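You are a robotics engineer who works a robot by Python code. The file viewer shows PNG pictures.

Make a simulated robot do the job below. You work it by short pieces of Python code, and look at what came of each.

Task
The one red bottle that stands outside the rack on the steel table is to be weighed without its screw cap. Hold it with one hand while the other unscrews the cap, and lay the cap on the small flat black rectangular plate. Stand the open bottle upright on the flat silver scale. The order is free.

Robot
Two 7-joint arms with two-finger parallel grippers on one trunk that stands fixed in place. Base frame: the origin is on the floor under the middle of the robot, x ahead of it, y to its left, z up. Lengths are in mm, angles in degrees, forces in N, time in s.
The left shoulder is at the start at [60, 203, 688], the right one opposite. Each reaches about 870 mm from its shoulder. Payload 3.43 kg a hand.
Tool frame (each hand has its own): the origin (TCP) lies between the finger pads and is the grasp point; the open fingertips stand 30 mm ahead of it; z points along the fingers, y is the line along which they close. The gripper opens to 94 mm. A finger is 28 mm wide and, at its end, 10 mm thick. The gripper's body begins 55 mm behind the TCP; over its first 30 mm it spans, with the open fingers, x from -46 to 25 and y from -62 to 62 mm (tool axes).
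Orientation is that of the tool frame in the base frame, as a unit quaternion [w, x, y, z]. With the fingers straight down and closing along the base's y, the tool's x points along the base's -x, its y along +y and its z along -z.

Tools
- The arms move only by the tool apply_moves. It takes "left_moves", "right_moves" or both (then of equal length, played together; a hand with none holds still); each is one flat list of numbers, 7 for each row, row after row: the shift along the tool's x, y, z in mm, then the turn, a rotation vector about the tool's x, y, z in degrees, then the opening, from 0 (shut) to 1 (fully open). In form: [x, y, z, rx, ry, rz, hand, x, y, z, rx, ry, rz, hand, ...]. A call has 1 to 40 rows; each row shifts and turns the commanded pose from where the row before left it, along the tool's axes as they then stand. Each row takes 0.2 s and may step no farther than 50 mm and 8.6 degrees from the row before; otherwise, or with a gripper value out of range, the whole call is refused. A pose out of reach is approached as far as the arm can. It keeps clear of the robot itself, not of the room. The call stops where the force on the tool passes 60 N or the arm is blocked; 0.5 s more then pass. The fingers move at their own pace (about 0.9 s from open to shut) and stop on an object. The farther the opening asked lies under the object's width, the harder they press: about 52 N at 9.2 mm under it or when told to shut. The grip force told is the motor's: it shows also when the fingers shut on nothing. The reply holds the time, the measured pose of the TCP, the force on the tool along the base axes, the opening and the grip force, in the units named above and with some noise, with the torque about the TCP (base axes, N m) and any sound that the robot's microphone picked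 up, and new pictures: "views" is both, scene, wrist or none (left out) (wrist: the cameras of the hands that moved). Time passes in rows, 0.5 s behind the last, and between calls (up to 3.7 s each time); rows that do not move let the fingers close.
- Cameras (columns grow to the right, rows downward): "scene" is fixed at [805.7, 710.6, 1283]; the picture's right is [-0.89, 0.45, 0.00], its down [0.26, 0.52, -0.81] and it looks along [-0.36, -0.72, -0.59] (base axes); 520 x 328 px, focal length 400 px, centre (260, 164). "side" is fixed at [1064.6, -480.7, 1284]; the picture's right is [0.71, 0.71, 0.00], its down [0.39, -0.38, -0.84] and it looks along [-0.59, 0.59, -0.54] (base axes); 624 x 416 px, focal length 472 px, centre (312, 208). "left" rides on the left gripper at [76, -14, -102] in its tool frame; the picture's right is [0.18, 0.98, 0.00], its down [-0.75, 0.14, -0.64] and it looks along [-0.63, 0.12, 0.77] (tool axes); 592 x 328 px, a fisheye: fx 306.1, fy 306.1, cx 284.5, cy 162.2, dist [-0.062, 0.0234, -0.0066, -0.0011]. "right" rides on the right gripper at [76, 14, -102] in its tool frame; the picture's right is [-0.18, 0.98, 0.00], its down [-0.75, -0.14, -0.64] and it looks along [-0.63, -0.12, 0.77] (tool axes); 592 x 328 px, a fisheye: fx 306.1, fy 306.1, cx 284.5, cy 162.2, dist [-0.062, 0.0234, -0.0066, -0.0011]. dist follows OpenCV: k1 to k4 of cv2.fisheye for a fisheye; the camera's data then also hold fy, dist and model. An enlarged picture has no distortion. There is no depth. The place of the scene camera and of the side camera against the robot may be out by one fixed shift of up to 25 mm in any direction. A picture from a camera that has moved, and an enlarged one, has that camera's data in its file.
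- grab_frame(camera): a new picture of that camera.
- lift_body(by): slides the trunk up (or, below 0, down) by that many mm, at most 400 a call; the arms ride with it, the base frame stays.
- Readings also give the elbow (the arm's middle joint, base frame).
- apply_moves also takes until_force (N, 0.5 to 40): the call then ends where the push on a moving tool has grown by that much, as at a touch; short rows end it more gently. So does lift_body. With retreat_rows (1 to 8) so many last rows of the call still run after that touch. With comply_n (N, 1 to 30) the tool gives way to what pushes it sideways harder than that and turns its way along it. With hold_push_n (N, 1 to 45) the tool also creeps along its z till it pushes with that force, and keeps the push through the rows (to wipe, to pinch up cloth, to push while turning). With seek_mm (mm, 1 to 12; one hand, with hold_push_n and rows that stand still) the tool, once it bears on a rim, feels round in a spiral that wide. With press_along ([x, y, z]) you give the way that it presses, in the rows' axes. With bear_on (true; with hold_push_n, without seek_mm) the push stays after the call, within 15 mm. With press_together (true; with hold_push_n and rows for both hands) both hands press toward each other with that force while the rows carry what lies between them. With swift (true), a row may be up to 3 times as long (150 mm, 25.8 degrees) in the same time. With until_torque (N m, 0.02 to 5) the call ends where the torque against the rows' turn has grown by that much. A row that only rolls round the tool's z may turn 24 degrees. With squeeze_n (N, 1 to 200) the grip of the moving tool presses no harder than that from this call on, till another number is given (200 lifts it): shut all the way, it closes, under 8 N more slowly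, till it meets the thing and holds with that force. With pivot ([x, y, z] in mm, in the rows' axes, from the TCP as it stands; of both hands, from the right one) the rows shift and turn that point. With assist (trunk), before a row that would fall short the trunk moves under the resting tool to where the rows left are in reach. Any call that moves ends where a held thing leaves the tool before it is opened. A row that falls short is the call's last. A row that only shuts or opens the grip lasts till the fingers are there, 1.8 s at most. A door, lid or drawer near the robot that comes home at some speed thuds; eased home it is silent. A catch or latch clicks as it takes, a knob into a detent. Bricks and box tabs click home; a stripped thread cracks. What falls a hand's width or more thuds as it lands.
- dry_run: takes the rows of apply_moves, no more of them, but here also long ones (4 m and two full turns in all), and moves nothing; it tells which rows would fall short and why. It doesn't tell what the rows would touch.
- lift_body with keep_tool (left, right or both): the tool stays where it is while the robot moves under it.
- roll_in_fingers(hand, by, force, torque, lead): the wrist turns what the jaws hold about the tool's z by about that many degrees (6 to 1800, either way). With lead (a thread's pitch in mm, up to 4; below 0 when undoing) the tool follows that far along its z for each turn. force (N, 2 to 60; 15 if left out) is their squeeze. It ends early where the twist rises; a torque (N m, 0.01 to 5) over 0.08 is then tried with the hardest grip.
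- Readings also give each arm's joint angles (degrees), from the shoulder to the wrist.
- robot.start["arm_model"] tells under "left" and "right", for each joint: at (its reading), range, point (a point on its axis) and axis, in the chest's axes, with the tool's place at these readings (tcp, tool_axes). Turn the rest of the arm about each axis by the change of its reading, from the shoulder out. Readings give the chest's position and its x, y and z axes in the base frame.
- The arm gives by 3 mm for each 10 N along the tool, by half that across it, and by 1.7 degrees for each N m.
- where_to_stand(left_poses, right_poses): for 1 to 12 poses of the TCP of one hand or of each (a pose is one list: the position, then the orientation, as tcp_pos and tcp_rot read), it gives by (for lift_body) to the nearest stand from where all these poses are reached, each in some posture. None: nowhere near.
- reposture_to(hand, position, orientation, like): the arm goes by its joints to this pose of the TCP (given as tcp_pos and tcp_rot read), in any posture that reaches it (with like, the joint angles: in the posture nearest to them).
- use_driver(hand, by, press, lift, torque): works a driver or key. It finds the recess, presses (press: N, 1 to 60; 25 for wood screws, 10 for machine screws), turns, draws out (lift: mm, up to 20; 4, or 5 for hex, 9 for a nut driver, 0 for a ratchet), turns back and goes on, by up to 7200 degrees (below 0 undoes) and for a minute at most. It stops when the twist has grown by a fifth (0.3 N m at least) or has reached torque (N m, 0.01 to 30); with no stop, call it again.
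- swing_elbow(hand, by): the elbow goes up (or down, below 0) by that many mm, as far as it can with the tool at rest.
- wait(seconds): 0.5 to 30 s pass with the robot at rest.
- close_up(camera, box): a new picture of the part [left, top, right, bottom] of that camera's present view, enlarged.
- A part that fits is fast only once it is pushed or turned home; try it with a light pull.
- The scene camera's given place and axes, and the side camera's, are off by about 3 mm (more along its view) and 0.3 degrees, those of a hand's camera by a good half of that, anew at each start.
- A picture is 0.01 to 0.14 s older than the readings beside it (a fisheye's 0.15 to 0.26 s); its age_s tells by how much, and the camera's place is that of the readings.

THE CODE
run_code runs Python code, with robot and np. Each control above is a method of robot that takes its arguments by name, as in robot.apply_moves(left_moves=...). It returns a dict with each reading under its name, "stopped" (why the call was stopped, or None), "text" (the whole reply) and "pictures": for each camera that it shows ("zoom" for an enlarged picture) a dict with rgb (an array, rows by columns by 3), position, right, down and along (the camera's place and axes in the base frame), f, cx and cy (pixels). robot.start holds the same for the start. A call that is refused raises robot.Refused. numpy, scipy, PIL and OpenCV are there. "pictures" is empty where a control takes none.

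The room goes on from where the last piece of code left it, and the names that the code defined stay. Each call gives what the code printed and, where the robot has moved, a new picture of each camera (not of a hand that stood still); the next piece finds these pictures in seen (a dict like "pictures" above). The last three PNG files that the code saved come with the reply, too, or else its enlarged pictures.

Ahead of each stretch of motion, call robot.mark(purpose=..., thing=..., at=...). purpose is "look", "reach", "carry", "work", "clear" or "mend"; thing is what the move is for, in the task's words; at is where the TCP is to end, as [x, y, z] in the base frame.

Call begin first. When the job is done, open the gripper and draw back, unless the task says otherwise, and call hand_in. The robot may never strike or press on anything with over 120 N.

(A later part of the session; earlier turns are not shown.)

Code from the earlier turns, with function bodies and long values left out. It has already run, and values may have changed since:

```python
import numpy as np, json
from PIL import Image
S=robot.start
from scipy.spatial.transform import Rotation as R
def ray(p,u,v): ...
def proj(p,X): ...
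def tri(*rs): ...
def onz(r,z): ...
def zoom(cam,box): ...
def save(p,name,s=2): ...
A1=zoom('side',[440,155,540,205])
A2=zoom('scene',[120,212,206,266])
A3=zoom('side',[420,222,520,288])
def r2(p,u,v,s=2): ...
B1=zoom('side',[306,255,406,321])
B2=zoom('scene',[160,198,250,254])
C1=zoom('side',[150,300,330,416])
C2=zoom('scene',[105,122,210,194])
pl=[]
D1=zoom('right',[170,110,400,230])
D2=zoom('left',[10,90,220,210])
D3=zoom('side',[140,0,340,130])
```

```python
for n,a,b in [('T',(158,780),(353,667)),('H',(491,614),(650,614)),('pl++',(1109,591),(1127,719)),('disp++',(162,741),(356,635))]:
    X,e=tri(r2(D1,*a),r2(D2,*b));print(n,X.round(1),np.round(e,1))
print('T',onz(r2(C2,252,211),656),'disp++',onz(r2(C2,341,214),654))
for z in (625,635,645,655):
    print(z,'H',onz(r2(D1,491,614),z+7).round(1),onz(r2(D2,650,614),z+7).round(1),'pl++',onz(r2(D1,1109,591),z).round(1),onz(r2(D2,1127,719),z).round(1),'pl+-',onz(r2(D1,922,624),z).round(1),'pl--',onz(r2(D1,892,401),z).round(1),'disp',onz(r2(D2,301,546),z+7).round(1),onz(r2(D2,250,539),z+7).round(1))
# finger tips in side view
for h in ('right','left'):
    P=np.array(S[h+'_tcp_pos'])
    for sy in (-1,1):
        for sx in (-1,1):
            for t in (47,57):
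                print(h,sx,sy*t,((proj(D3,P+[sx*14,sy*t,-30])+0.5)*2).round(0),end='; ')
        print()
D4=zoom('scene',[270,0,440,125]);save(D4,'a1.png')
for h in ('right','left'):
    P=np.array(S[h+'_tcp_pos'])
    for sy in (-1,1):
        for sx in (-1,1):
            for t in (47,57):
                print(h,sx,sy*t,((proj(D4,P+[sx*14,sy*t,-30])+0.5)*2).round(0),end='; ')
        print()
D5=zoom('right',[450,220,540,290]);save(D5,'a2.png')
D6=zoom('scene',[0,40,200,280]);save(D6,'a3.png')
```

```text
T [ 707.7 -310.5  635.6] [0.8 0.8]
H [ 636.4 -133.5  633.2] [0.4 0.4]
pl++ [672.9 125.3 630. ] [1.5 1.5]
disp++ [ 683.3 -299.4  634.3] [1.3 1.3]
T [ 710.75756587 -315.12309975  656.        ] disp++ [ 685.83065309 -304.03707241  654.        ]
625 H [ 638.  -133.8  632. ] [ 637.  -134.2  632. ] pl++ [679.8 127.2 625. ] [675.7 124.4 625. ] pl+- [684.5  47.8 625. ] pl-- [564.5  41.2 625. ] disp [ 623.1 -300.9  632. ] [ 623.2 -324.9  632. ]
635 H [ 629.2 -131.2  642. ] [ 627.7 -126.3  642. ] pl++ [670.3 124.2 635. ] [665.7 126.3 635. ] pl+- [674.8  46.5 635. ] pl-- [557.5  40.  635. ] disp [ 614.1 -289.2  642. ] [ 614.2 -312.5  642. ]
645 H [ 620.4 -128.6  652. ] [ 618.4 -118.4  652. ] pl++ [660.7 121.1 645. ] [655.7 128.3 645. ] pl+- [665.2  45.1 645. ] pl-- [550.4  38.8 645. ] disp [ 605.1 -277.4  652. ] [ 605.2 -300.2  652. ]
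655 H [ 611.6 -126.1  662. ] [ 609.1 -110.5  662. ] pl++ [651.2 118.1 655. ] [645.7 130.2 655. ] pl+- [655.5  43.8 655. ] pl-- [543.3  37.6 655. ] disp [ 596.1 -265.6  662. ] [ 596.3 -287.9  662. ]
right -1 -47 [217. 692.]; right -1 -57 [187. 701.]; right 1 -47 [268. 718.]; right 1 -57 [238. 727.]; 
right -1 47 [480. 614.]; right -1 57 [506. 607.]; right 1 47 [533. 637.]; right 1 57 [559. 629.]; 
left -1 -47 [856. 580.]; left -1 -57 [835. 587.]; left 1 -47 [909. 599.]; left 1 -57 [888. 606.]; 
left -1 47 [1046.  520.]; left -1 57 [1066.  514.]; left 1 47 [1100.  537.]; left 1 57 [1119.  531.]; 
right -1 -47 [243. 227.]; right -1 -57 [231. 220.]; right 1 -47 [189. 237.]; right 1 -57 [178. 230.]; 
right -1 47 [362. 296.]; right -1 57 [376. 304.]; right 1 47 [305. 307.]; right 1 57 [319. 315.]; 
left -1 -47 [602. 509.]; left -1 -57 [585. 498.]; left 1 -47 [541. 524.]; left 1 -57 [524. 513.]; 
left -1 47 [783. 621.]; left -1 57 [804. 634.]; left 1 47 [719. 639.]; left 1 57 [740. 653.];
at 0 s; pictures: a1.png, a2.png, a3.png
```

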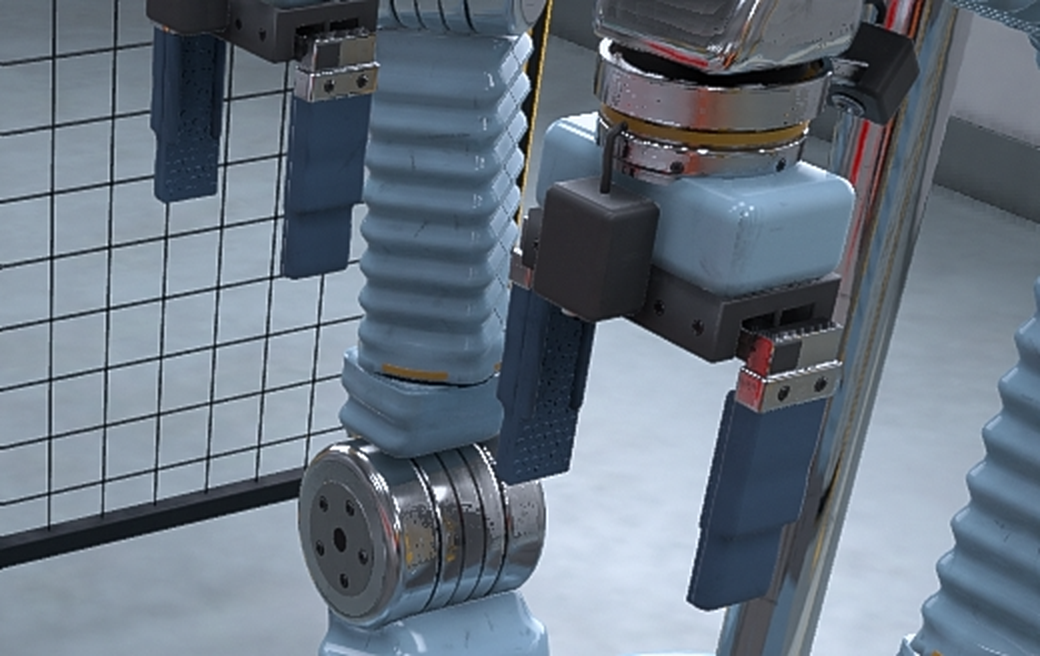

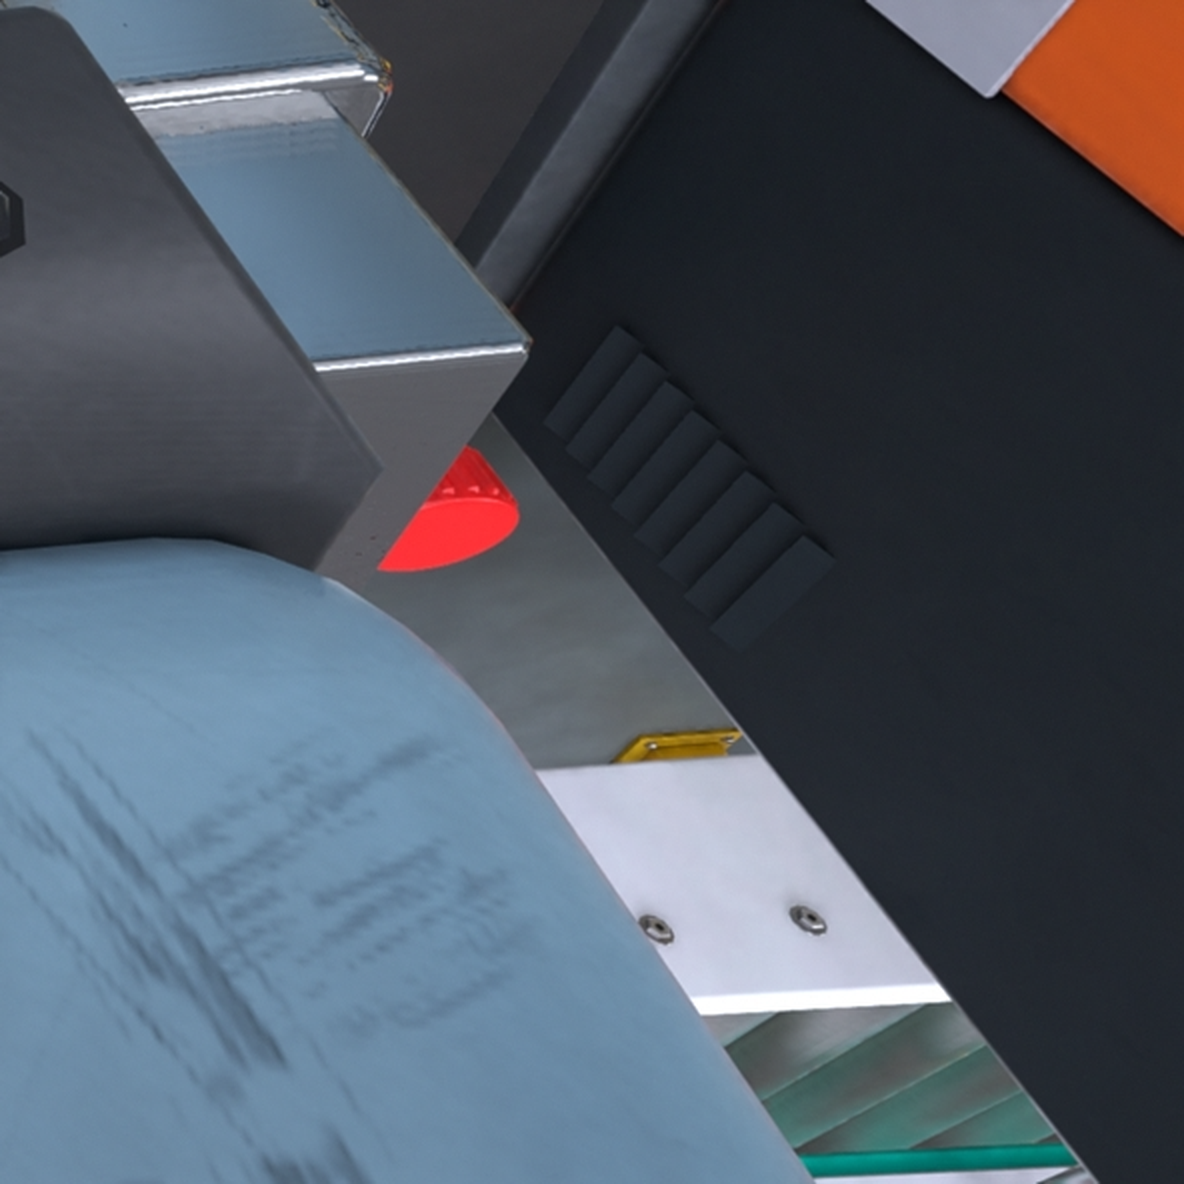

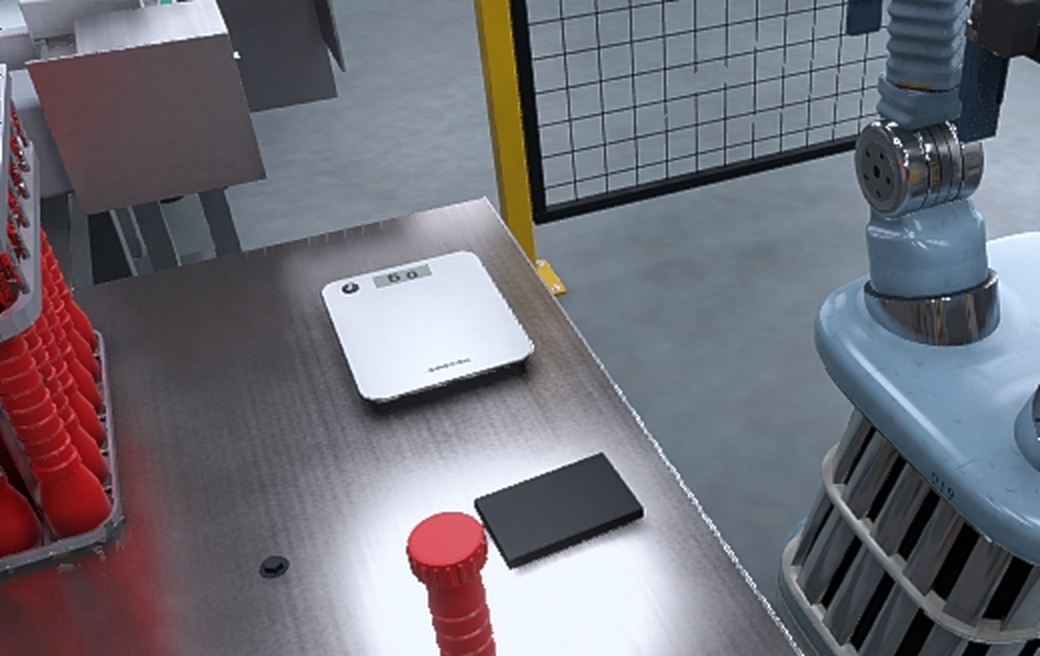

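```python
from scipy.optimize import least_squares
obs=[]  # (cam, pic, point, u, v)
def add(cam,p,name,u,v,sig=2.0): obs.append((cam,p,name,(u+.5)/2-.5,(v+.5)/2-.5,sig/2))
for n,a,b in [('p-+',(484,118),(872,322)),('p--',(180,352),(699,88)),('p+-',(772,706),(153,289)),('p++',(1068,438),(300,546))]:
    add('side',B1,n,*a,4);add('scene',B2,n,*b,4)
for n,a,b in [('H',(897,357),(645,455)),('r',(1006,448),(513,490)),('d1',(306,750),(528,169)),('d2',(211,820),(510,134))]:
    add('side',C1,n,*a,3);add('scene',C2,n,*b,3)
add('scene',C2,'T',252,211);add('scene',C2,'d3',341,214);add('scene',C2,'d4',326,177)
for n,a,b in [('T',(158,780),(353,667)),('H',(491,614),(650,614)),('p++',(1109,591),(1127,719)),('d3',(162,741),(356,635))]:
    add('right',D1,n,*a);add('left',D2,n,*b)
add('right',D1,'p+-',922,624);add('right',D1,'p--',891,401);add('right',D1,'r',508,675);add('left',D2,'d1',301,546);add('left',D2,'d2',250,539);add('left',D2,'d4',309,629);add('left',D2,'p-+',1125,560,3)
add('side',A1,'cap',616,299,3);add('scene',A2,'cap',519,300,3);add('right',D5,'cap',437,535,10)
known={}
for h in ('right','left'):
    P=np.array(S[h+'_tcp_pos'])
    known[h+'-o']=P+[0,-57,-30];known[h+'-i']=P+[0,-47,-30];known[h+'+o']=P+[0,57,-30];known[h+'+i']=P+[0,47,-30]
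add('side',D3,'right-o',198,700,6);add('side',D3,'right+i',500,609,6);add('side',D3,'left-o',862,577,6);add('side',D3,'left+i',1077,507,6)
add('scene',D4,'right-i',191,199,6);add('scene',D4,'right+o',320,274,6);add('scene',D4,'left-i',541,477,6);add('scene',D4,'left+o',737,602,6)
cams=['scene','side','left','right']
def corr(p,cam,x):
    i=cams.index(cam);dp=x[3+6*i:6+6*i]+(x[:3] if i<2 else 0);Rr=R.from_rotvec(np.radians(x[6+6*i:9+6*i]))
    q=dict(p);q['position']=p['position']+dp
    for k in('right','down','along'):q[k]=Rr.apply(np.array(p[k]))
    return q
def BA():
    names=sorted({o[2] for o in obs if o[2] not in known})
    X0=[tri(*[ray(o[1],o[3],o[4]) for o in obs if o[2]==n])[0] for n in names]
    def res(x):
        r=[x[:3]/15]
        for i in range(4):
            r+= [x[3+6*i:6+6*i]/(3 if i<2 else 1.8),x[6+6*i:9+6*i]/(0.25 if i<2 else .17)]
        for cam,p,n,u,v,s in obs:
            X=known[n] if n in known else x[27+3*names.index(n):30+3*names.index(n)]
            r.append((proj(corr(p,cam,x),X)-[u,v])/s)
        return np.concatenate(r)
    sol=least_squares(res,np.r_[np.zeros(27),np.ravel(X0)])
    cov=np.sqrt(np.diag(np.linalg.inv(sol.jac.T@sol.jac)))
    return sol,{n:sol.x[27+3*i:30+3*i] for i,n in enumerate(names)},{n:cov[27+3*i:30+3*i] for i,n in enumerate(names)}
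sol,PT,SD=BA();cx_=sol.x
print(sol.cost,cx_[:3].round(1),cx_[3:27].reshape(4,6).round(2))
for n in PT:print(n,PT[n].round(1),SD[n].round(1))
print(sol.fun[27:].reshape(-1,2).round(1).tolist())
cap=PT['cap']
def on_axis(p,u,v,c):
    o,d=r2(p,u,v);t=((c[:2]-o[:2])@d[:2])/(d[:2]@d[:2]);X=o+t*d
    return round(X[2],1),round(float(np.linalg.norm(X[:2]-c[:2])),1)
def front(p,u,v,c,r):
    o,d=r2(p,u,v);t=((c[:2]-o[:2])@d[:2])/(d[:2]@d[:2]);X=o+t*d;e=np.linalg.norm(X[:2]-c[:2])
    return round((X-d*np.sqrt(r*r-e*e)/np.linalg.norm(d[:2]))[2],1)
a1=corr(A1,'side',cx_);a3=corr(A3,'side',cx_)
for n,p,u,v in [('capL',a1,470,295),('capR',a1,759,340),('capLb',a1,455,368),('capRb',a1,741,412),('neckL',a1,464,500),('neckR',a1,671,540),('ribL',a1,444,560),('ribR',a1,665,590),('colL',a3,549,270),('colR',a3,765,295),('bL',a3,487,402),('bR',a3,757,450),('bL2',a3,452,550),('bR2',a3,730,605)]:
    print(n,on_axis(p,u,v,cap))
print('cap bottom',front(a1,600,463,cap,21),'rib1',front(a1,550,620,cap,17),'rib2',front(a1,530,702,cap,17),'collar top',front(a3,650,315,cap,19),'collar bot',front(a3,640,365,cap,19),'base',front(a3,580,657,cap,23))
s0=corr(S['pictures']['scene'],'scene',cx_);s1=corr(S['pictures']['side'],'side',cx_)
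zt=PT['p++'][2]-12
print('edge',[onz(ray(s0,*a),zt).round() for a in [(178,112),(325,326),(44,236),(38,165)]],[onz(ray(s1,*a),zt).round() for a in [(435,190),(100,410),(512,220)]])
c2=corr(C2,'scene',cx_)
print('scale',[onz(r2(c2,*a),PT['H'][2]).round() for a in [(665,82),(145,198),(295,595),(875,432)]])
```

```text
11.516206430199722 [-10.4   9.1 -10.1] [[ 0.02  1.4  -0.98  0.13 -0.04  0.13]
 [-0.44 -1.04  0.58 -0.23  0.12 -0.11]
 [ 0.78 -0.96  0.31  0.02 -0.08  0.  ]
 [ 0.78  1.08 -1.35  0.02  0.03  0.02]]
H [ 629.3 -129.5  640.1] [1.7 1.4 1.8]
T [ 702.8 -305.2  641.1] [1.9 2.  2.1]
cap [739.7 303.6 855.1] [2.  1.6 1.4]
d1 [ 618.3 -292.8  640.2] [1.7 1.7 2. ]
d2 [ 618.1 -316.3  640.1] [1.8 1.8 2. ]
d3 [ 678.1 -293.6  639.9] [1.9 2.  2.1]
d4 [ 677.5 -316.5  640.4] [1.9 2.3 2.3]
p++ [672.6 125.7 631.8] [1.8 1.3 1.7]
p+- [676.9  47.9 631.8] [1.8 1.4 1.7]
p-+ [554.9 120.  631.7] [1.5 1.3 1.7]
p-- [559.3  41.4 631.8] [1.5 1.2 1.7]
r [ 667.  -130.2  639.4] [1.8 1.5 1.8]
[[0.0, -0.2], [0.3, 0.6], [-0.2, 0.2], [0.1, -0.1], [0.3, 0.1], [0.3, -0.1], [-0.7, -0.1], [0.1, 0.4], [1.2, -0.3], [-1.1, -0.8], [-0.6, 0.1], [-0.4, -0.2], [-0.3, 0.1], [0.3, -0.2], [-0.3, -0.0], [0.0, -0.2], [0.3, 0.5], [-0.1, -0.1], [0.0, 0.0], [-0.3, 0.7], [-0.2, 0.1], [0.3, -0.7], [-0.8, -1.7], [-0.5, 0.3], [0.8, 0.9], [0.0, -0.3], [0.0, 0.2], [-0.2, 0.0], [0.2, 0.2], [0.9, -0.1], [0.4, 0.4], [0.3, 0.1], [-0.0, 0.0], [-1.3, 0.4], [0.2, -0.1], [0.1, -0.1], [-0.5, -0.7], [0.5, -0.1], [0.1, -0.1], [-0.1, 0.3], [-0.1, 0.4], [-0.2, -0.2], [-0.3, -0.1], [-0.2, 0.3], [0.0, 0.1]]
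capL (np.float64(851.8), 20.3)
capR (np.float64(852.8), 20.6)
capLb (np.float64(839.3), 20.3)
capRb (np.float64(840.6), 20.6)
neckL (np.float64(817.3), 15.0)
neckR (np.float64(817.1), 15.2)
ribL (np.float64(806.4), 16.0)
ribR (np.float64(808.5), 16.1)
colL (np.float64(681.6), 16.9)
colR (np.float64(686.3), 16.7)
bL (np.float64(652.3), 22.1)
bR (np.float64(655.4), 21.1)
bL2 (np.float64(619.9), 22.8)
bR2 (np.float64(622.6), 22.7)
cap bottom 838.8 rib1 809.0 rib2 794.4 collar top 690.6 collar bot 680.4 base 621.8
edge [array([ 506., -471.,  620.]), array([509., 410., 620.]), array([944., -52., 620.]), array([ 943., -351.,  620.])] [array([512., 535., 620.]), array([ 510., -395.,  620.]), array([725., 544., 620.])]
scale [array([ 564., -325.,  640.]), array([ 732., -330.,  640.]), array([ 732., -109.,  640.]), array([ 566., -109.,  640.])]
at 0 s; pictures: none, as the robot has not moved
```

```python
AM=S['arm_model'];CH=np.array(S['chest position']);CA=np.array(S['chest axes']).T
def fk(h,q,ch=None):
    m=AM[h];ch=CH if ch is None else ch
    Rr=np.eye(3);t=np.zeros(3);pts=[]
    for i in range(7):
        p=np.array(m['point'][i]);pts.append(Rr@p+t)
        Ri=R.from_rotvec(np.array(m['axis'][i])*np.radians(q[i]-m['at'][i])).as_matrix()
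        t=t+Rr@(p-Ri@p);Rr=Rr@Ri
    return ch+CA@(Rr@np.array(m['tcp'])+t),CA@Rr@np.array(m['tool_axes']).T,[ch+CA@p for p in pts]
def ik(h,P,Rm,q0,w=0.02):
    lo,hi=np.array(AM[h]['range']).T
    def f(q):
        p,r,_=fk(h,q);return np.r_[p-P,200*R.from_matrix(r@Rm.T).as_rotvec(),w*(q-q0)]
    s=least_squares(f,np.clip(q0,lo+.1,hi-.1),bounds=(lo,hi));return s.x,np.linalg.norm(s.fun[:6])
def quat(Rm):
    x,y,z,w=R.from_matrix(Rm).as_quat();return [w,x,y,z]
def mat(q): return R.from_quat([q[1],q[2],q[3],q[0]]).as_matrix()
def side_R(yaw,pitch=0,camup=False):
    z=np.array([np.cos(np.radians(yaw))*np.cos(np.radians(pitch)),np.sin(np.radians(yaw))*np.cos(np.radians(pitch)),-np.sin(np.radians(pitch))])
    y=np.array([-np.sin(np.radians(yaw)),np.cos(np.radians(yaw)),0])*(-1 if camup else 1)
    return np.c_[np.cross(y,z),y,z]
def down_R(yaw): return side_R(yaw,90)
qR=np.array(S['right_joint angles']);qL=np.array(S['left_joint angles'])
for h,P,Rm,n in [('right',[740,304,750],side_R(36.7),'R grasp'),('right',[740,304,750],side_R(45),'R grasp45'),('right',[732,298,750],side_R(36.7),'R grasp short'),('left',[740,304,750],side_R(8),'L grasp'),('right',[560,170,755],side_R(45),'R hold'),('left',[560,170,875],down_R(0),'L cap'),('left',[560,190,915],down_R(0),'L cap up'),('left',[616,84,664],down_R(0),'L plate'),('right',[648,-205,770],side_R(0),'R scale')]:
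    q,e=ik(h,np.array(P,float),Rm,qR if h=='right' else qL)
    print(n,q.round(),round(e,1),'elbow',fk(h,q)[2][3].round())
    print('   ',robot.where_to_stand(**{h+'_poses':[list(map(float,P))+quat(Rm)]})['text'])
```

```text
R grasp [-49.  83. -42.  39.  -9. -15.  34.] 0.0 elbow [304.  19. 788.]
    by: None
R grasp45 [-42.  80. -28.  37. -37. -20.  46.] 0.0 elbow [326.  -8. 788.]
    by: None
R grasp short [-51.  80. -42.  46.  -7. -19.  33.] 0.0 elbow [294.  22. 805.]
    by: None
L grasp [ 27.  37.  30.  99.   5. -46. -41.] 0.0 elbow [273. 374. 899.]
    by: 0.0
R hold [-63.  46. -37. 113. -17. -53.  19.] 0.0 elbow [200. -66. 972.]
    by: 0.0
L cap [129. -51.  90.  54.  36. 105. -16.] 11.9 elbow [256. 103. 955.]
    by: None
L cap up [129. -47.  90.  51.  33. 106. -16.] 26.8 elbow [247. 120. 967.]
    by: None
L plate [129. -75.  90.  68.  57.  88. -18.] 6.0 elbow [297.  12. 852.]
    by: 0.0
R scale [-54.  39. -65. 120.  -4. -52.  17.] 0.0 elbow [ 220. -135.  987.]
    by: 0.0
at 0 s; pictures: scene, side
```

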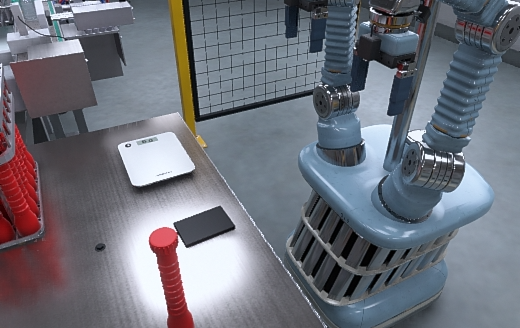

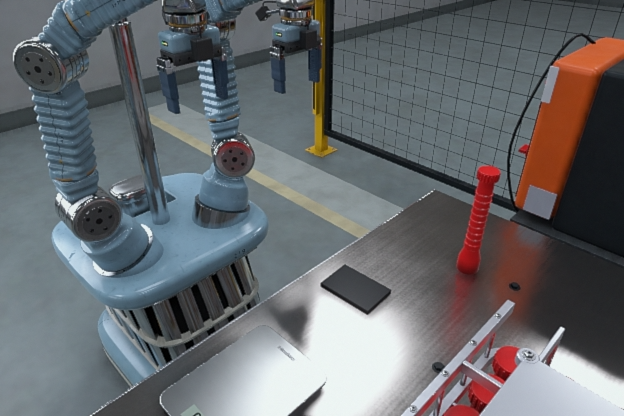

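```python
CUR={h:(np.array(S[h+'_tcp_pos'],float),mat(S[h+'_tcp_rot'])) for h in('left','right')}
def row(a,b,g):
    return list(a[1].T@(b[0]-a[0]))+list(np.degrees(R.from_matrix(a[1].T@b[1]).as_rotvec()))+[g]
def dry(h,poses,g=1):
    a=CUR[h];rows=[]
    for P,Rm in poses:
        b=(np.array(P,float),Rm);rows+=row(a,b,g);a=b
    try: return robot.dry_run(**{h+'_moves':[float(v) for v in rows]})['text']
    except robot.Refused as e: return 'REF '+str(e)
print('B right',dry('right',[([560,120,830],side_R(33,10)),([660,244,755],side_R(36.7)),([720,289,750],side_R(36.7)),([740,304,750],side_R(36.7))]))
print('B left',dry('left',[([480,200,930],down_R(0)),([500,170,915],down_R(0)),([500,170,875],down_R(0)),([550,170,875],down_R(0)),([550,170,915],down_R(0)),([616,84,760],down_R(0)),([616,84,664],down_R(0))]))
print('A left',dry('left',[([560,278,800],side_R(8,10)),([740,304,750],side_R(8)),([740,304,780],side_R(8)),([540,-60,770],side_R(-50)),([648,-205,800],side_R(-45)),([648,-205,770],side_R(-45))]))
print('A right',dry('right',[([540,-60,930],down_R(0)),([540,-60,885],down_R(0)),([616,84,760],down_R(0)),([616,84,664],down_R(0))]))
```

```text
B right every row is in reach
B left every row is in reach
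A left every row is in reach
A right right hand would fall short: row 1, 3 (row 1: joint 6 at its end (1 is at the shoulder); short by 39.0 mm and 1.0 degrees; another posture of the arm reaches the last pose; with assist the robot looks for a place from which the rows are in reach)
at 0 s; pictures: scene, side
```

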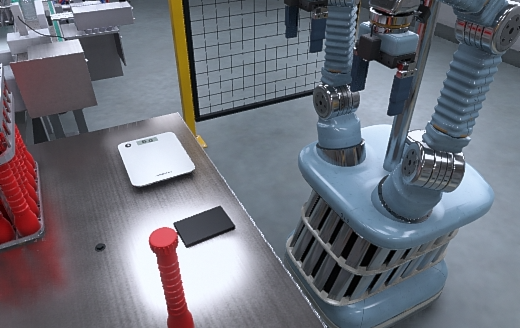

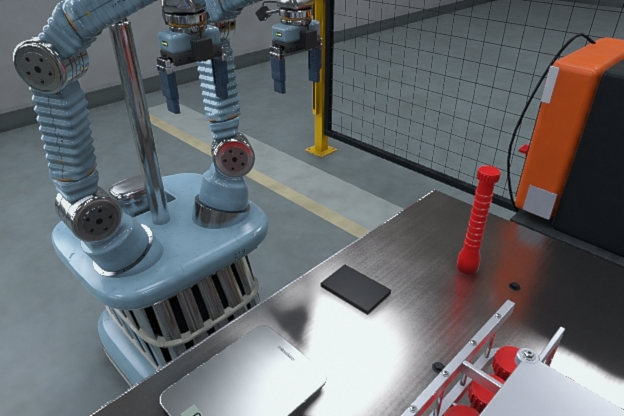

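```python
def ease(n):
    t=np.arange(1,n+1)/n
    v=np.minimum(1,np.minimum(t-.5/n,1-t+.5/n)/0.25);return np.cumsum(v)/v.sum()
def bez(pts,s):
    p=[np.array(x,float) for x in pts]
    while len(p)>1:p=[a*(1-s)+b*s for a,b in zip(p,p[1:])]
    return p[0]
def path(a,via,b,n):
    rv=R.from_matrix(a[1].T@b[1]).as_rotvec()
    return [(bez([a[0]]+via+[b[0]],s),a[1]@R.from_rotvec(rv*s).as_matrix()) for s in ease(n)]
def rows_of(a,poses,g):
    gs=g if hasattr(g,'__len__') else [g]*len(poses);out=[]
    for b,gi in zip(poses,gs):out.append(row(a,b,gi));a=b
    out=np.array(out);print('rows',len(out),'max step',np.linalg.norm(out[:,:3],axis=1).max().round(1),np.linalg.norm(out[:,3:6],axis=1).max().round(1))
    return [float(v) for v in out.ravel()]
def upd(r,show=True):
    global LAST
    LAST=r
    for h in('left','right'):
        if h+'_tcp_pos' in r:CUR[h]=(np.array(r[h+'_tcp_pos'],float),mat(r[h+'_tcp_rot']))
    if show:print(r['text'])
    return r
Rg=side_R(36.7);G=np.array([739.7,303.6,772]);pre=G-Rg[:,2]*80
ps=path(CUR['right'],[[440,-5,930],pre-Rg[:,2]*140],(pre,Rg),17)
rw=rows_of(CUR['right'],ps,1)
d=robot.dry_run(right_moves=rw)['text'];print(d)
if d.startswith('every'):
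    robot.mark(purpose='reach',thing='the red bottle',at=G.tolist())
    upd(robot.apply_moves(right_moves=rw));print(pre,quat(Rg))
```

```text
rows 17 max step 45.2 7.5
every row is in reach
t: 4.8
left_tcp_pos: [309.8, 224.1, 963.0]
left_tcp_rot: [-0.001, 0.0, 1.0, -0.002]
left_ft_force: [1.1, -0.8, 0.0]
left_wrist_torque: [0.02, -0.01, 0.03]
left_grip_width: 94.0
left_grip_force: 0.1
left_joint angles: [58.0, -23.8, 56.3, 83.1, -0.4, 109.3, -4.0]
left_elbow: [24.9, 202.7, 1031.6]
right_tcp_pos: [672.9, 254.8, 772.3]
right_tcp_rot: [0.67, -0.224, 0.671, 0.223]
right_ft_force: [0.0, 0.2, 0.5]
right_wrist_torque: [0.0, 0.0, -0.03]
right_grip_width: 94.0
right_grip_force: 0.1
right_joint angles: [-60.1, 64.1, -40.2, 76.4, -5.9, -31.8, 24.4]
right_elbow: [240.3, 4.8, 895.2]
right joints allow a turn about the tool's z of: [320.0, -300.0]
trunk travel left (down, up): [-243.0, 7.0]
chest position: [1.0, 0.9, 687.5]
chest axes: [[1.0, 0.0, -0.0019], [0.0, 1.0, -0.0012], [0.0019, 0.0012, 1.0]]
[675.55794846 255.78998824 772.        ] [np.float64(0.6711511834608791), np.float64(-0.22261196944248418), np.float64(0.6711511834608791), np.float64(0.22261196944248418)]
at 5 s; pictures: scene, right, side
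```

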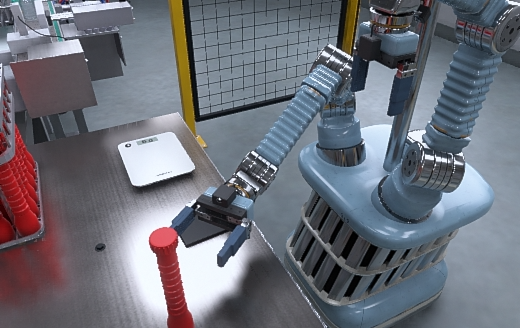

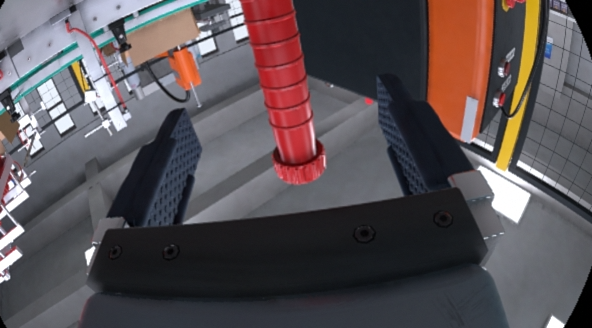

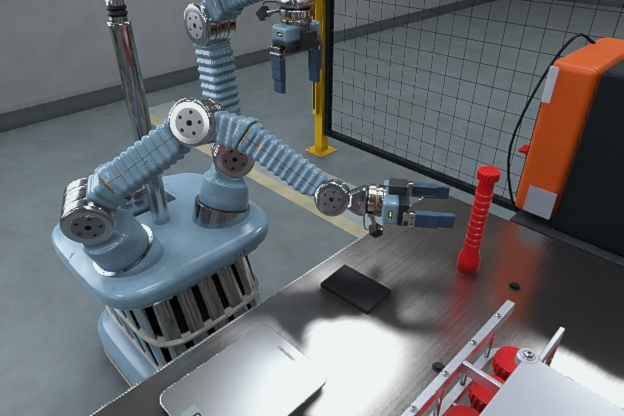

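```python
from PIL import ImageDraw
def overlay(p,name,circles=(),pts=(),s=2):
    im=Image.fromarray(p['rgb']);im=im.resize((im.width*s,im.height*s),Image.LANCZOS);dr=ImageDraw.Draw(im)
    for c,r in circles:
        for a in np.linspace(0,2*np.pi,60):
            u=(proj(p,np.array(c)+[r*np.cos(a),r*np.sin(a),0])+.5)*s-.5;dr.ellipse([u[0]-1,u[1]-1,u[0]+1,u[1]+1],fill=(0,255,0))
    for X in pts:
        u=(proj(p,X)+.5)*s-.5;dr.ellipse([u[0]-2,u[1]-2,u[0]+2,u[1]+2],fill=(255,255,0))
    im.save(name)
E1=zoom('right',[190,0,390,200]);print({a:b for a,b in E1.items() if a!='rgb'})
cs=[([*cap[:2],z],r) for z,r in [(853,20.5),(839,20.5),(809,16),(794.4,16),(765,16),(735,16)]]
overlay(E1,'a1.png',cs)
E2=zoom('side',[385,150,515,240]);P,Rm=CUR['right']
tips=[P+Rm@[sx*12,sy*t,30] for sx in(-1,1) for sy in(-1,1) for t in(47,57)]
overlay(corr(E2,'side',cx_),'a2.png',cs,tips)
E3=zoom('scene',[135,190,275,280]);overlay(corr(E3,'scene',cx_),'a3.png',cs,tips)
```

```text
{'position': array([582.4, 202.8, 695.7]), 'right': array([-0.5892,  0.7864,  0.1858]), 'down': array([-0.4271, -0.4983,  0.7545]), 'along': array([0.6859, 0.3652, 0.6294]), 'f': 763.3, 'cx': 277.7, 'cy': 487.5, 'age_s': 0.188}
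at 5 s; pictures: a1.png, a2.png, a3.png
```

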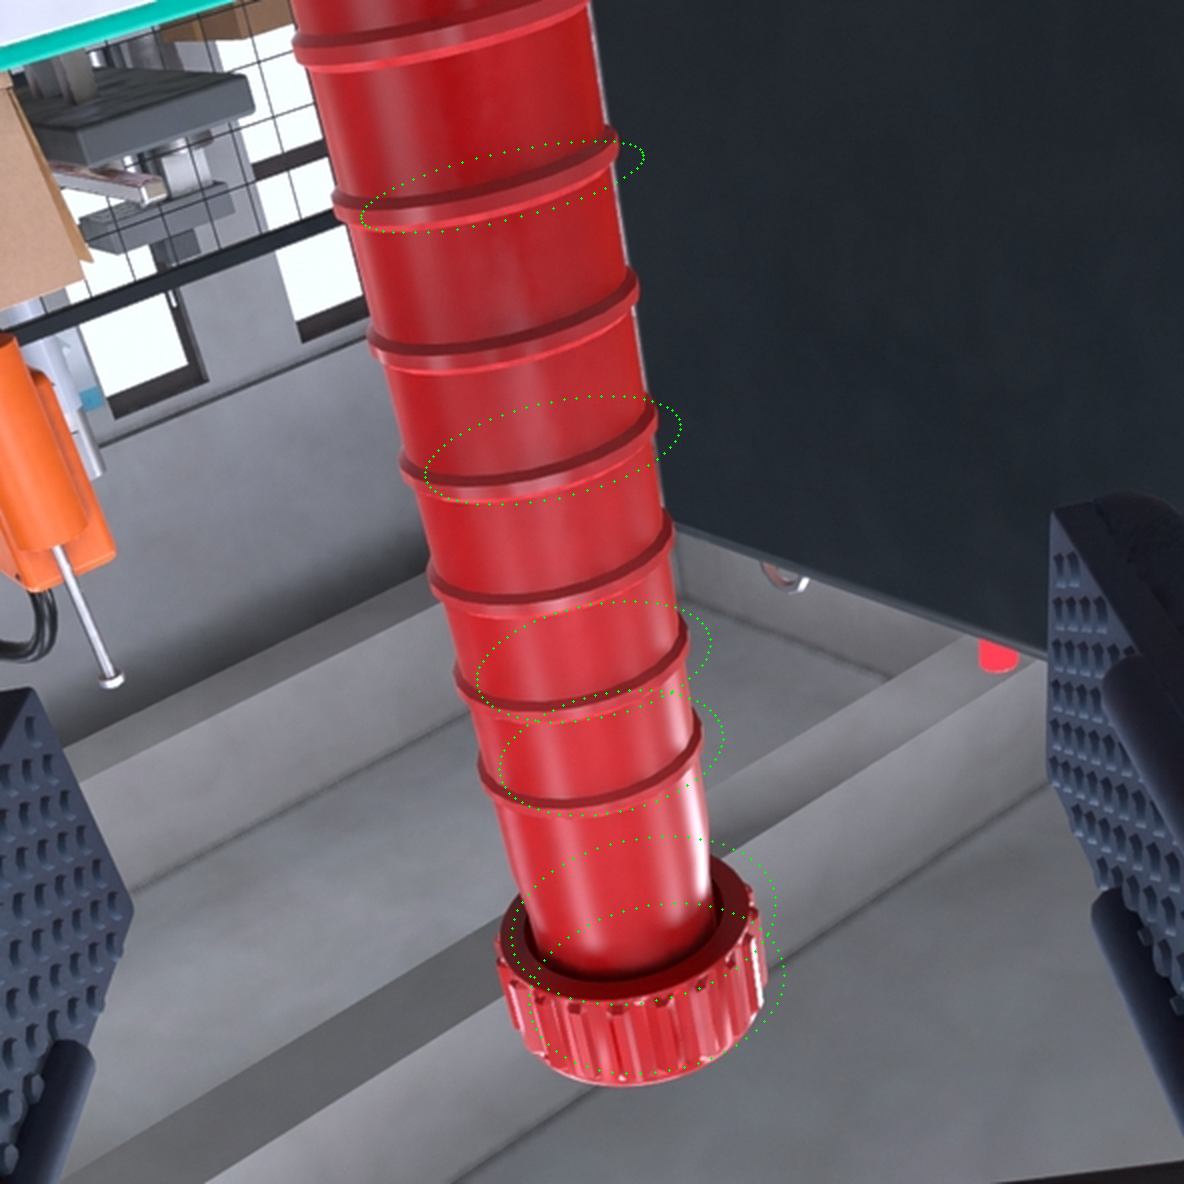

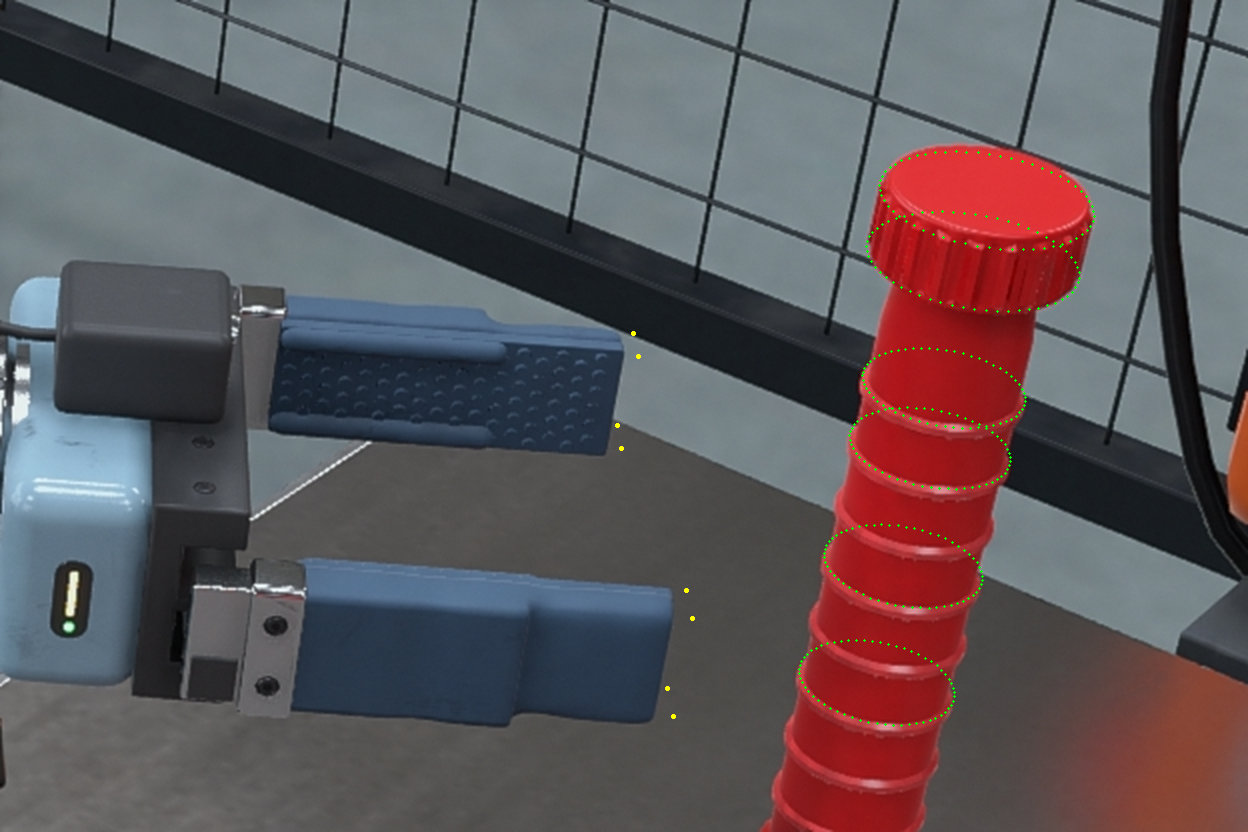

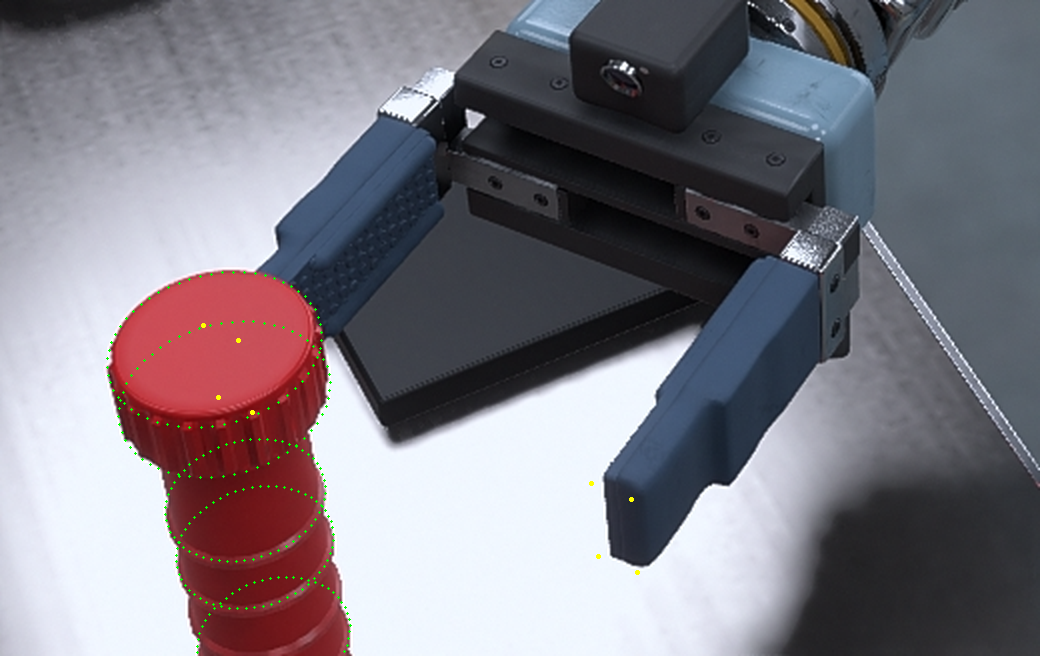

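```python
def totool(p,h,pose=None):
    P,Rm=pose or CUR[h];q=dict(p);q['position']=Rm.T@(p['position']-P)
    for k in('right','down','along'):q[k]=Rm.T@p[k]
    return q
e=totool(E1,'right');print(e['position'],e['right'],e['down'],e['along'])
for uv,y in [((28,688),-47),((1052,512),47),((134,908),-47),((1048,785),47)]:
    o,d=r2(e,*uv);print(y,(o+d*(y-o[1])/d[1]).round(1),(o+d*(30-o[2])/d[2]).round(1))
# bottle axis from rib tangents
for a,b in [((332,203),(619,140)),((367,343),(639,284)),((400,465),(657,415)),((454,680),(690,637)),((479,770),(703,735))]:
    o,d1=r2(e,*a);_,d2=r2(e,*b);m=(d1+d2)/2
    ang=np.arccos(d1[1:]@d2[1:]/np.linalg.norm(d1[1:])/np.linalg.norm(d2[1:]))/2
    X=o+m/np.linalg.norm(m[1:])*16.05/np.sin(ang);print(X.round(1),(CUR['right'][0]+CUR['right'][1]@X).round(1))
print(CUR['right'][1].T@(G-CUR['right'][0]))
```

```text
[  76.7738957    12.76862367 -103.46275267] [-1.86679806e-01  9.82473342e-01  1.46684737e-04] [-0.75322449 -0.1430546  -0.64200919] [-0.63066612 -0.11994379  0.76671242]
-47 [ 18.2 -47.   19.1] [ 13.  -52.3  30. ]
47 [11.5 47.  32.1] [12.6 46.5 30. ]
-47 [ -7.9 -47.   19.9] [-14.8 -51.9  30. ]
47 [-18.4  47.   31.6] [-17.3  46.6  30. ]
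[39.2 -3.5 81.7] [740.3 301.  733. ]
[24.1 -3.6 81.5] [740.2 300.8 748. ]
[ 8.5 -3.7 83.1] [741.6 301.7 763.7]
[-21.   -3.7  81.4] [740.2 300.7 793.2]
[-37.4  -3.9  83.6] [742.2 301.9 809.5]
[ 0.15288545 -1.03979737 82.72040527]
at 5 s; pictures: none, as the robot has not moved
```

```python
ps=path(CUR['right'],[],(G,Rg),6)
rw=rows_of(CUR['right'],ps,np.linspace(.95,.6,6))
d=robot.dry_run(right_moves=rw)['text'];print(d)
if d.startswith('every'):
    r=upd(robot.apply_moves(right_moves=rw))
    err=CUR['right'][1].T@(G-CUR['right'][0]);rot=np.degrees(R.from_matrix(CUR['right'][1].T@Rg).as_rotvec());print(err,rot)
    if r['stopped'] is None and abs(err[1])<2 and abs(err[2])<7:
        upd(robot.apply_moves(right_moves=[0,0,0,0,0,0,0]))
```

```text
rows 6 max step 17.7 0.0
every row is in reach
t: 6.5
left_tcp_pos: [309.8, 224.0, 963.0]
left_tcp_rot: [-0.001, 0.0, 1.0, -0.002]
left_ft_force: [0.5, 0.0, 0.6]
left_wrist_torque: [-0.01, 0.0, 0.0]
left_grip_width: 94.0
left_grip_force: 0.0
left_joint angles: [58.0, -23.9, 56.2, 83.1, -0.4, 109.3, -4.0]
left_elbow: [24.9, 202.7, 1031.6]
right_tcp_pos: [740.9, 302.7, 773.0]
right_tcp_rot: [0.669, -0.224, 0.673, 0.222]
right_ft_force: [-0.3, -0.5, -0.2]
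right_wrist_torque: [-0.03, 0.03, -0.01]
right_grip_width: 56.0
right_grip_force: 0.0
right_joint angles: [-47.3, 78.7, -33.6, 38.6, -11.3, -12.6, 27.9]
right_elbow: [307.5, 6.8, 805.1]
right joints allow a turn about the tool's z of: [340.0, -310.0]
trunk travel left (down, up): [-243.0, 7.0]
chest position: [1.2, 0.9, 687.5]
chest axes: [[1.0, 0.0, -0.0022], [0.0, 1.0, -0.0013], [0.0022, 0.0013, 1.0]]
[ 1.00133007  1.44014701 -0.41631082] [ 0.06740053 -0.35866153  0.05178009]
t: 7.3
left_tcp_pos: [309.8, 224.1, 963.0]
left_tcp_rot: [-0.001, 0.0, 1.0, -0.002]
left_ft_force: [-0.2, 0.3, 0.3]
left_mean force: [-0.01, 0.03, 0.11]
left_wrist_torque: [-0.02, 0.02, 0.0]
left_grip_width: 94.0
left_grip_force: 0.1
left_joint angles: [58.0, -23.9, 56.3, 83.1, -0.4, 109.3, -4.0]
left_elbow: [24.9, 202.7, 1031.6]
right_tcp_pos: [740.5, 302.6, 772.5]
right_tcp_rot: [0.672, -0.224, 0.67, 0.223]
right_ft_force: [0.4, -0.5, 0.1]
right_mean force: [0.04, -0.17, 0.32]
right_wrist_torque: [0.05, 0.02, -0.04]
right_grip_width: 30.6
right_grip_force: 51.7
right_joint angles: [-47.6, 78.9, -34.4, 39.1, -10.3, -13.6, 27.5]
right_elbow: [304.6, 8.2, 807.3]
right joints allow a turn about the tool's z of: [340.0, -310.0]
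trunk travel left (down, up): [-243.0, 7.0]
chest position: [1.1, 0.9, 687.5]
chest axes: [[1.0, 0.0, -0.0021], [0.0, 1.0, -0.0013], [0.0021, 0.0013, 1.0]]
at 7 s; pictures: scene, right, side
```

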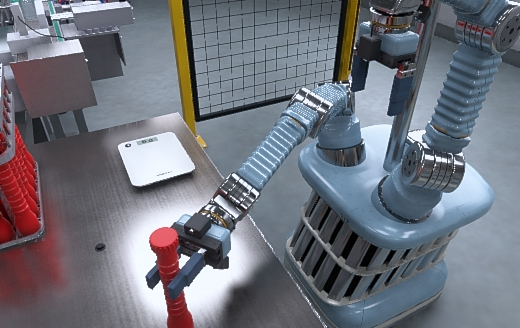

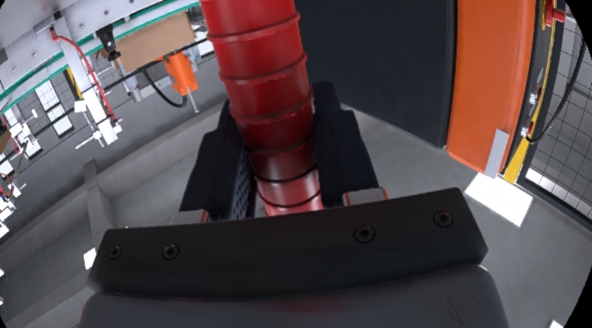

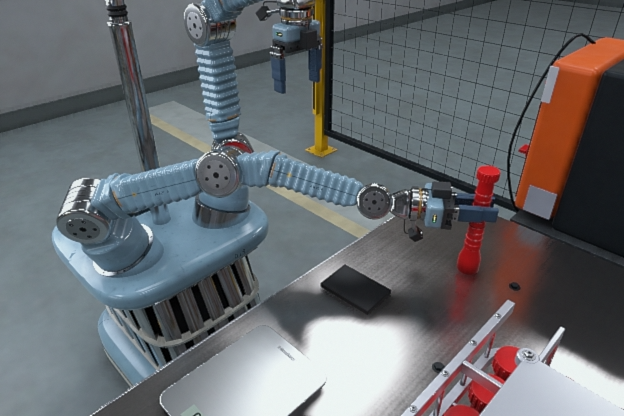

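```python
Pg,Rg_meas=CUR['right']
Hd=np.array([540,175,785.]);Rh=side_R(52)
n=14
pr=path(CUR['right'],[Pg+[-8,-6,32],Hd+[60,40,10]],(Hd,Rh),n)
Lp=np.array([540,175,910.]);RL=down_R(0)
pl_=path(CUR['left'],[[400,215,955],Lp+[-35,5,18]],(Lp,RL),n)
rr=rows_of(CUR['right'],pr,0);rl=rows_of(CUR['left'],pl_,np.linspace(1,.68,n))
print([p[0].round() for p in pr])
extraL=[0,0,30,0,0,0,.68]+[0,0,0,0,0,-60,.68]*2+[0,0,-35,0,0,0,.68]
print(robot.dry_run(right_moves=rr+[0]*28,left_moves=rl+extraL)['text'])
E2=zoom('side',[410,150,540,285]);P,Rm=CUR['right']
overlay(corr(E2,'side',cx_),'a2.png',cs+[([*cap[:2],621],22.7)])
E3=zoom('scene',[115,205,245,328]);overlay(corr(E3,'scene',cx_),'a3.png',cs)
```

```text
rows 14 max step 29.1 1.4
rows 14 max step 27.0 0.0
[array([740., 302., 774.]), array([738., 301., 777.]), array([732., 297., 782.]), array([720., 289., 788.]), array([703., 279., 792.]), array([683., 266., 794.]), array([660., 252., 794.]), array([636., 236., 794.]), array([611., 221., 793.]), array([587., 206., 791.]), array([565., 191., 789.]), array([550., 182., 787.]), array([542., 177., 785.]), array([540., 175., 785.])]
left hand would fall short: row 11, 12, 13, 14, 18 (row 11: joint 1, 6 at its end (1 is at the shoulder); short by 4.0 mm and 0.0 degrees; another posture of the arm reaches the last pose; with assist the robot looks for a place from which the rows are in reach)
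at 7 s; pictures: scene, side, a2.png, a3.png
```

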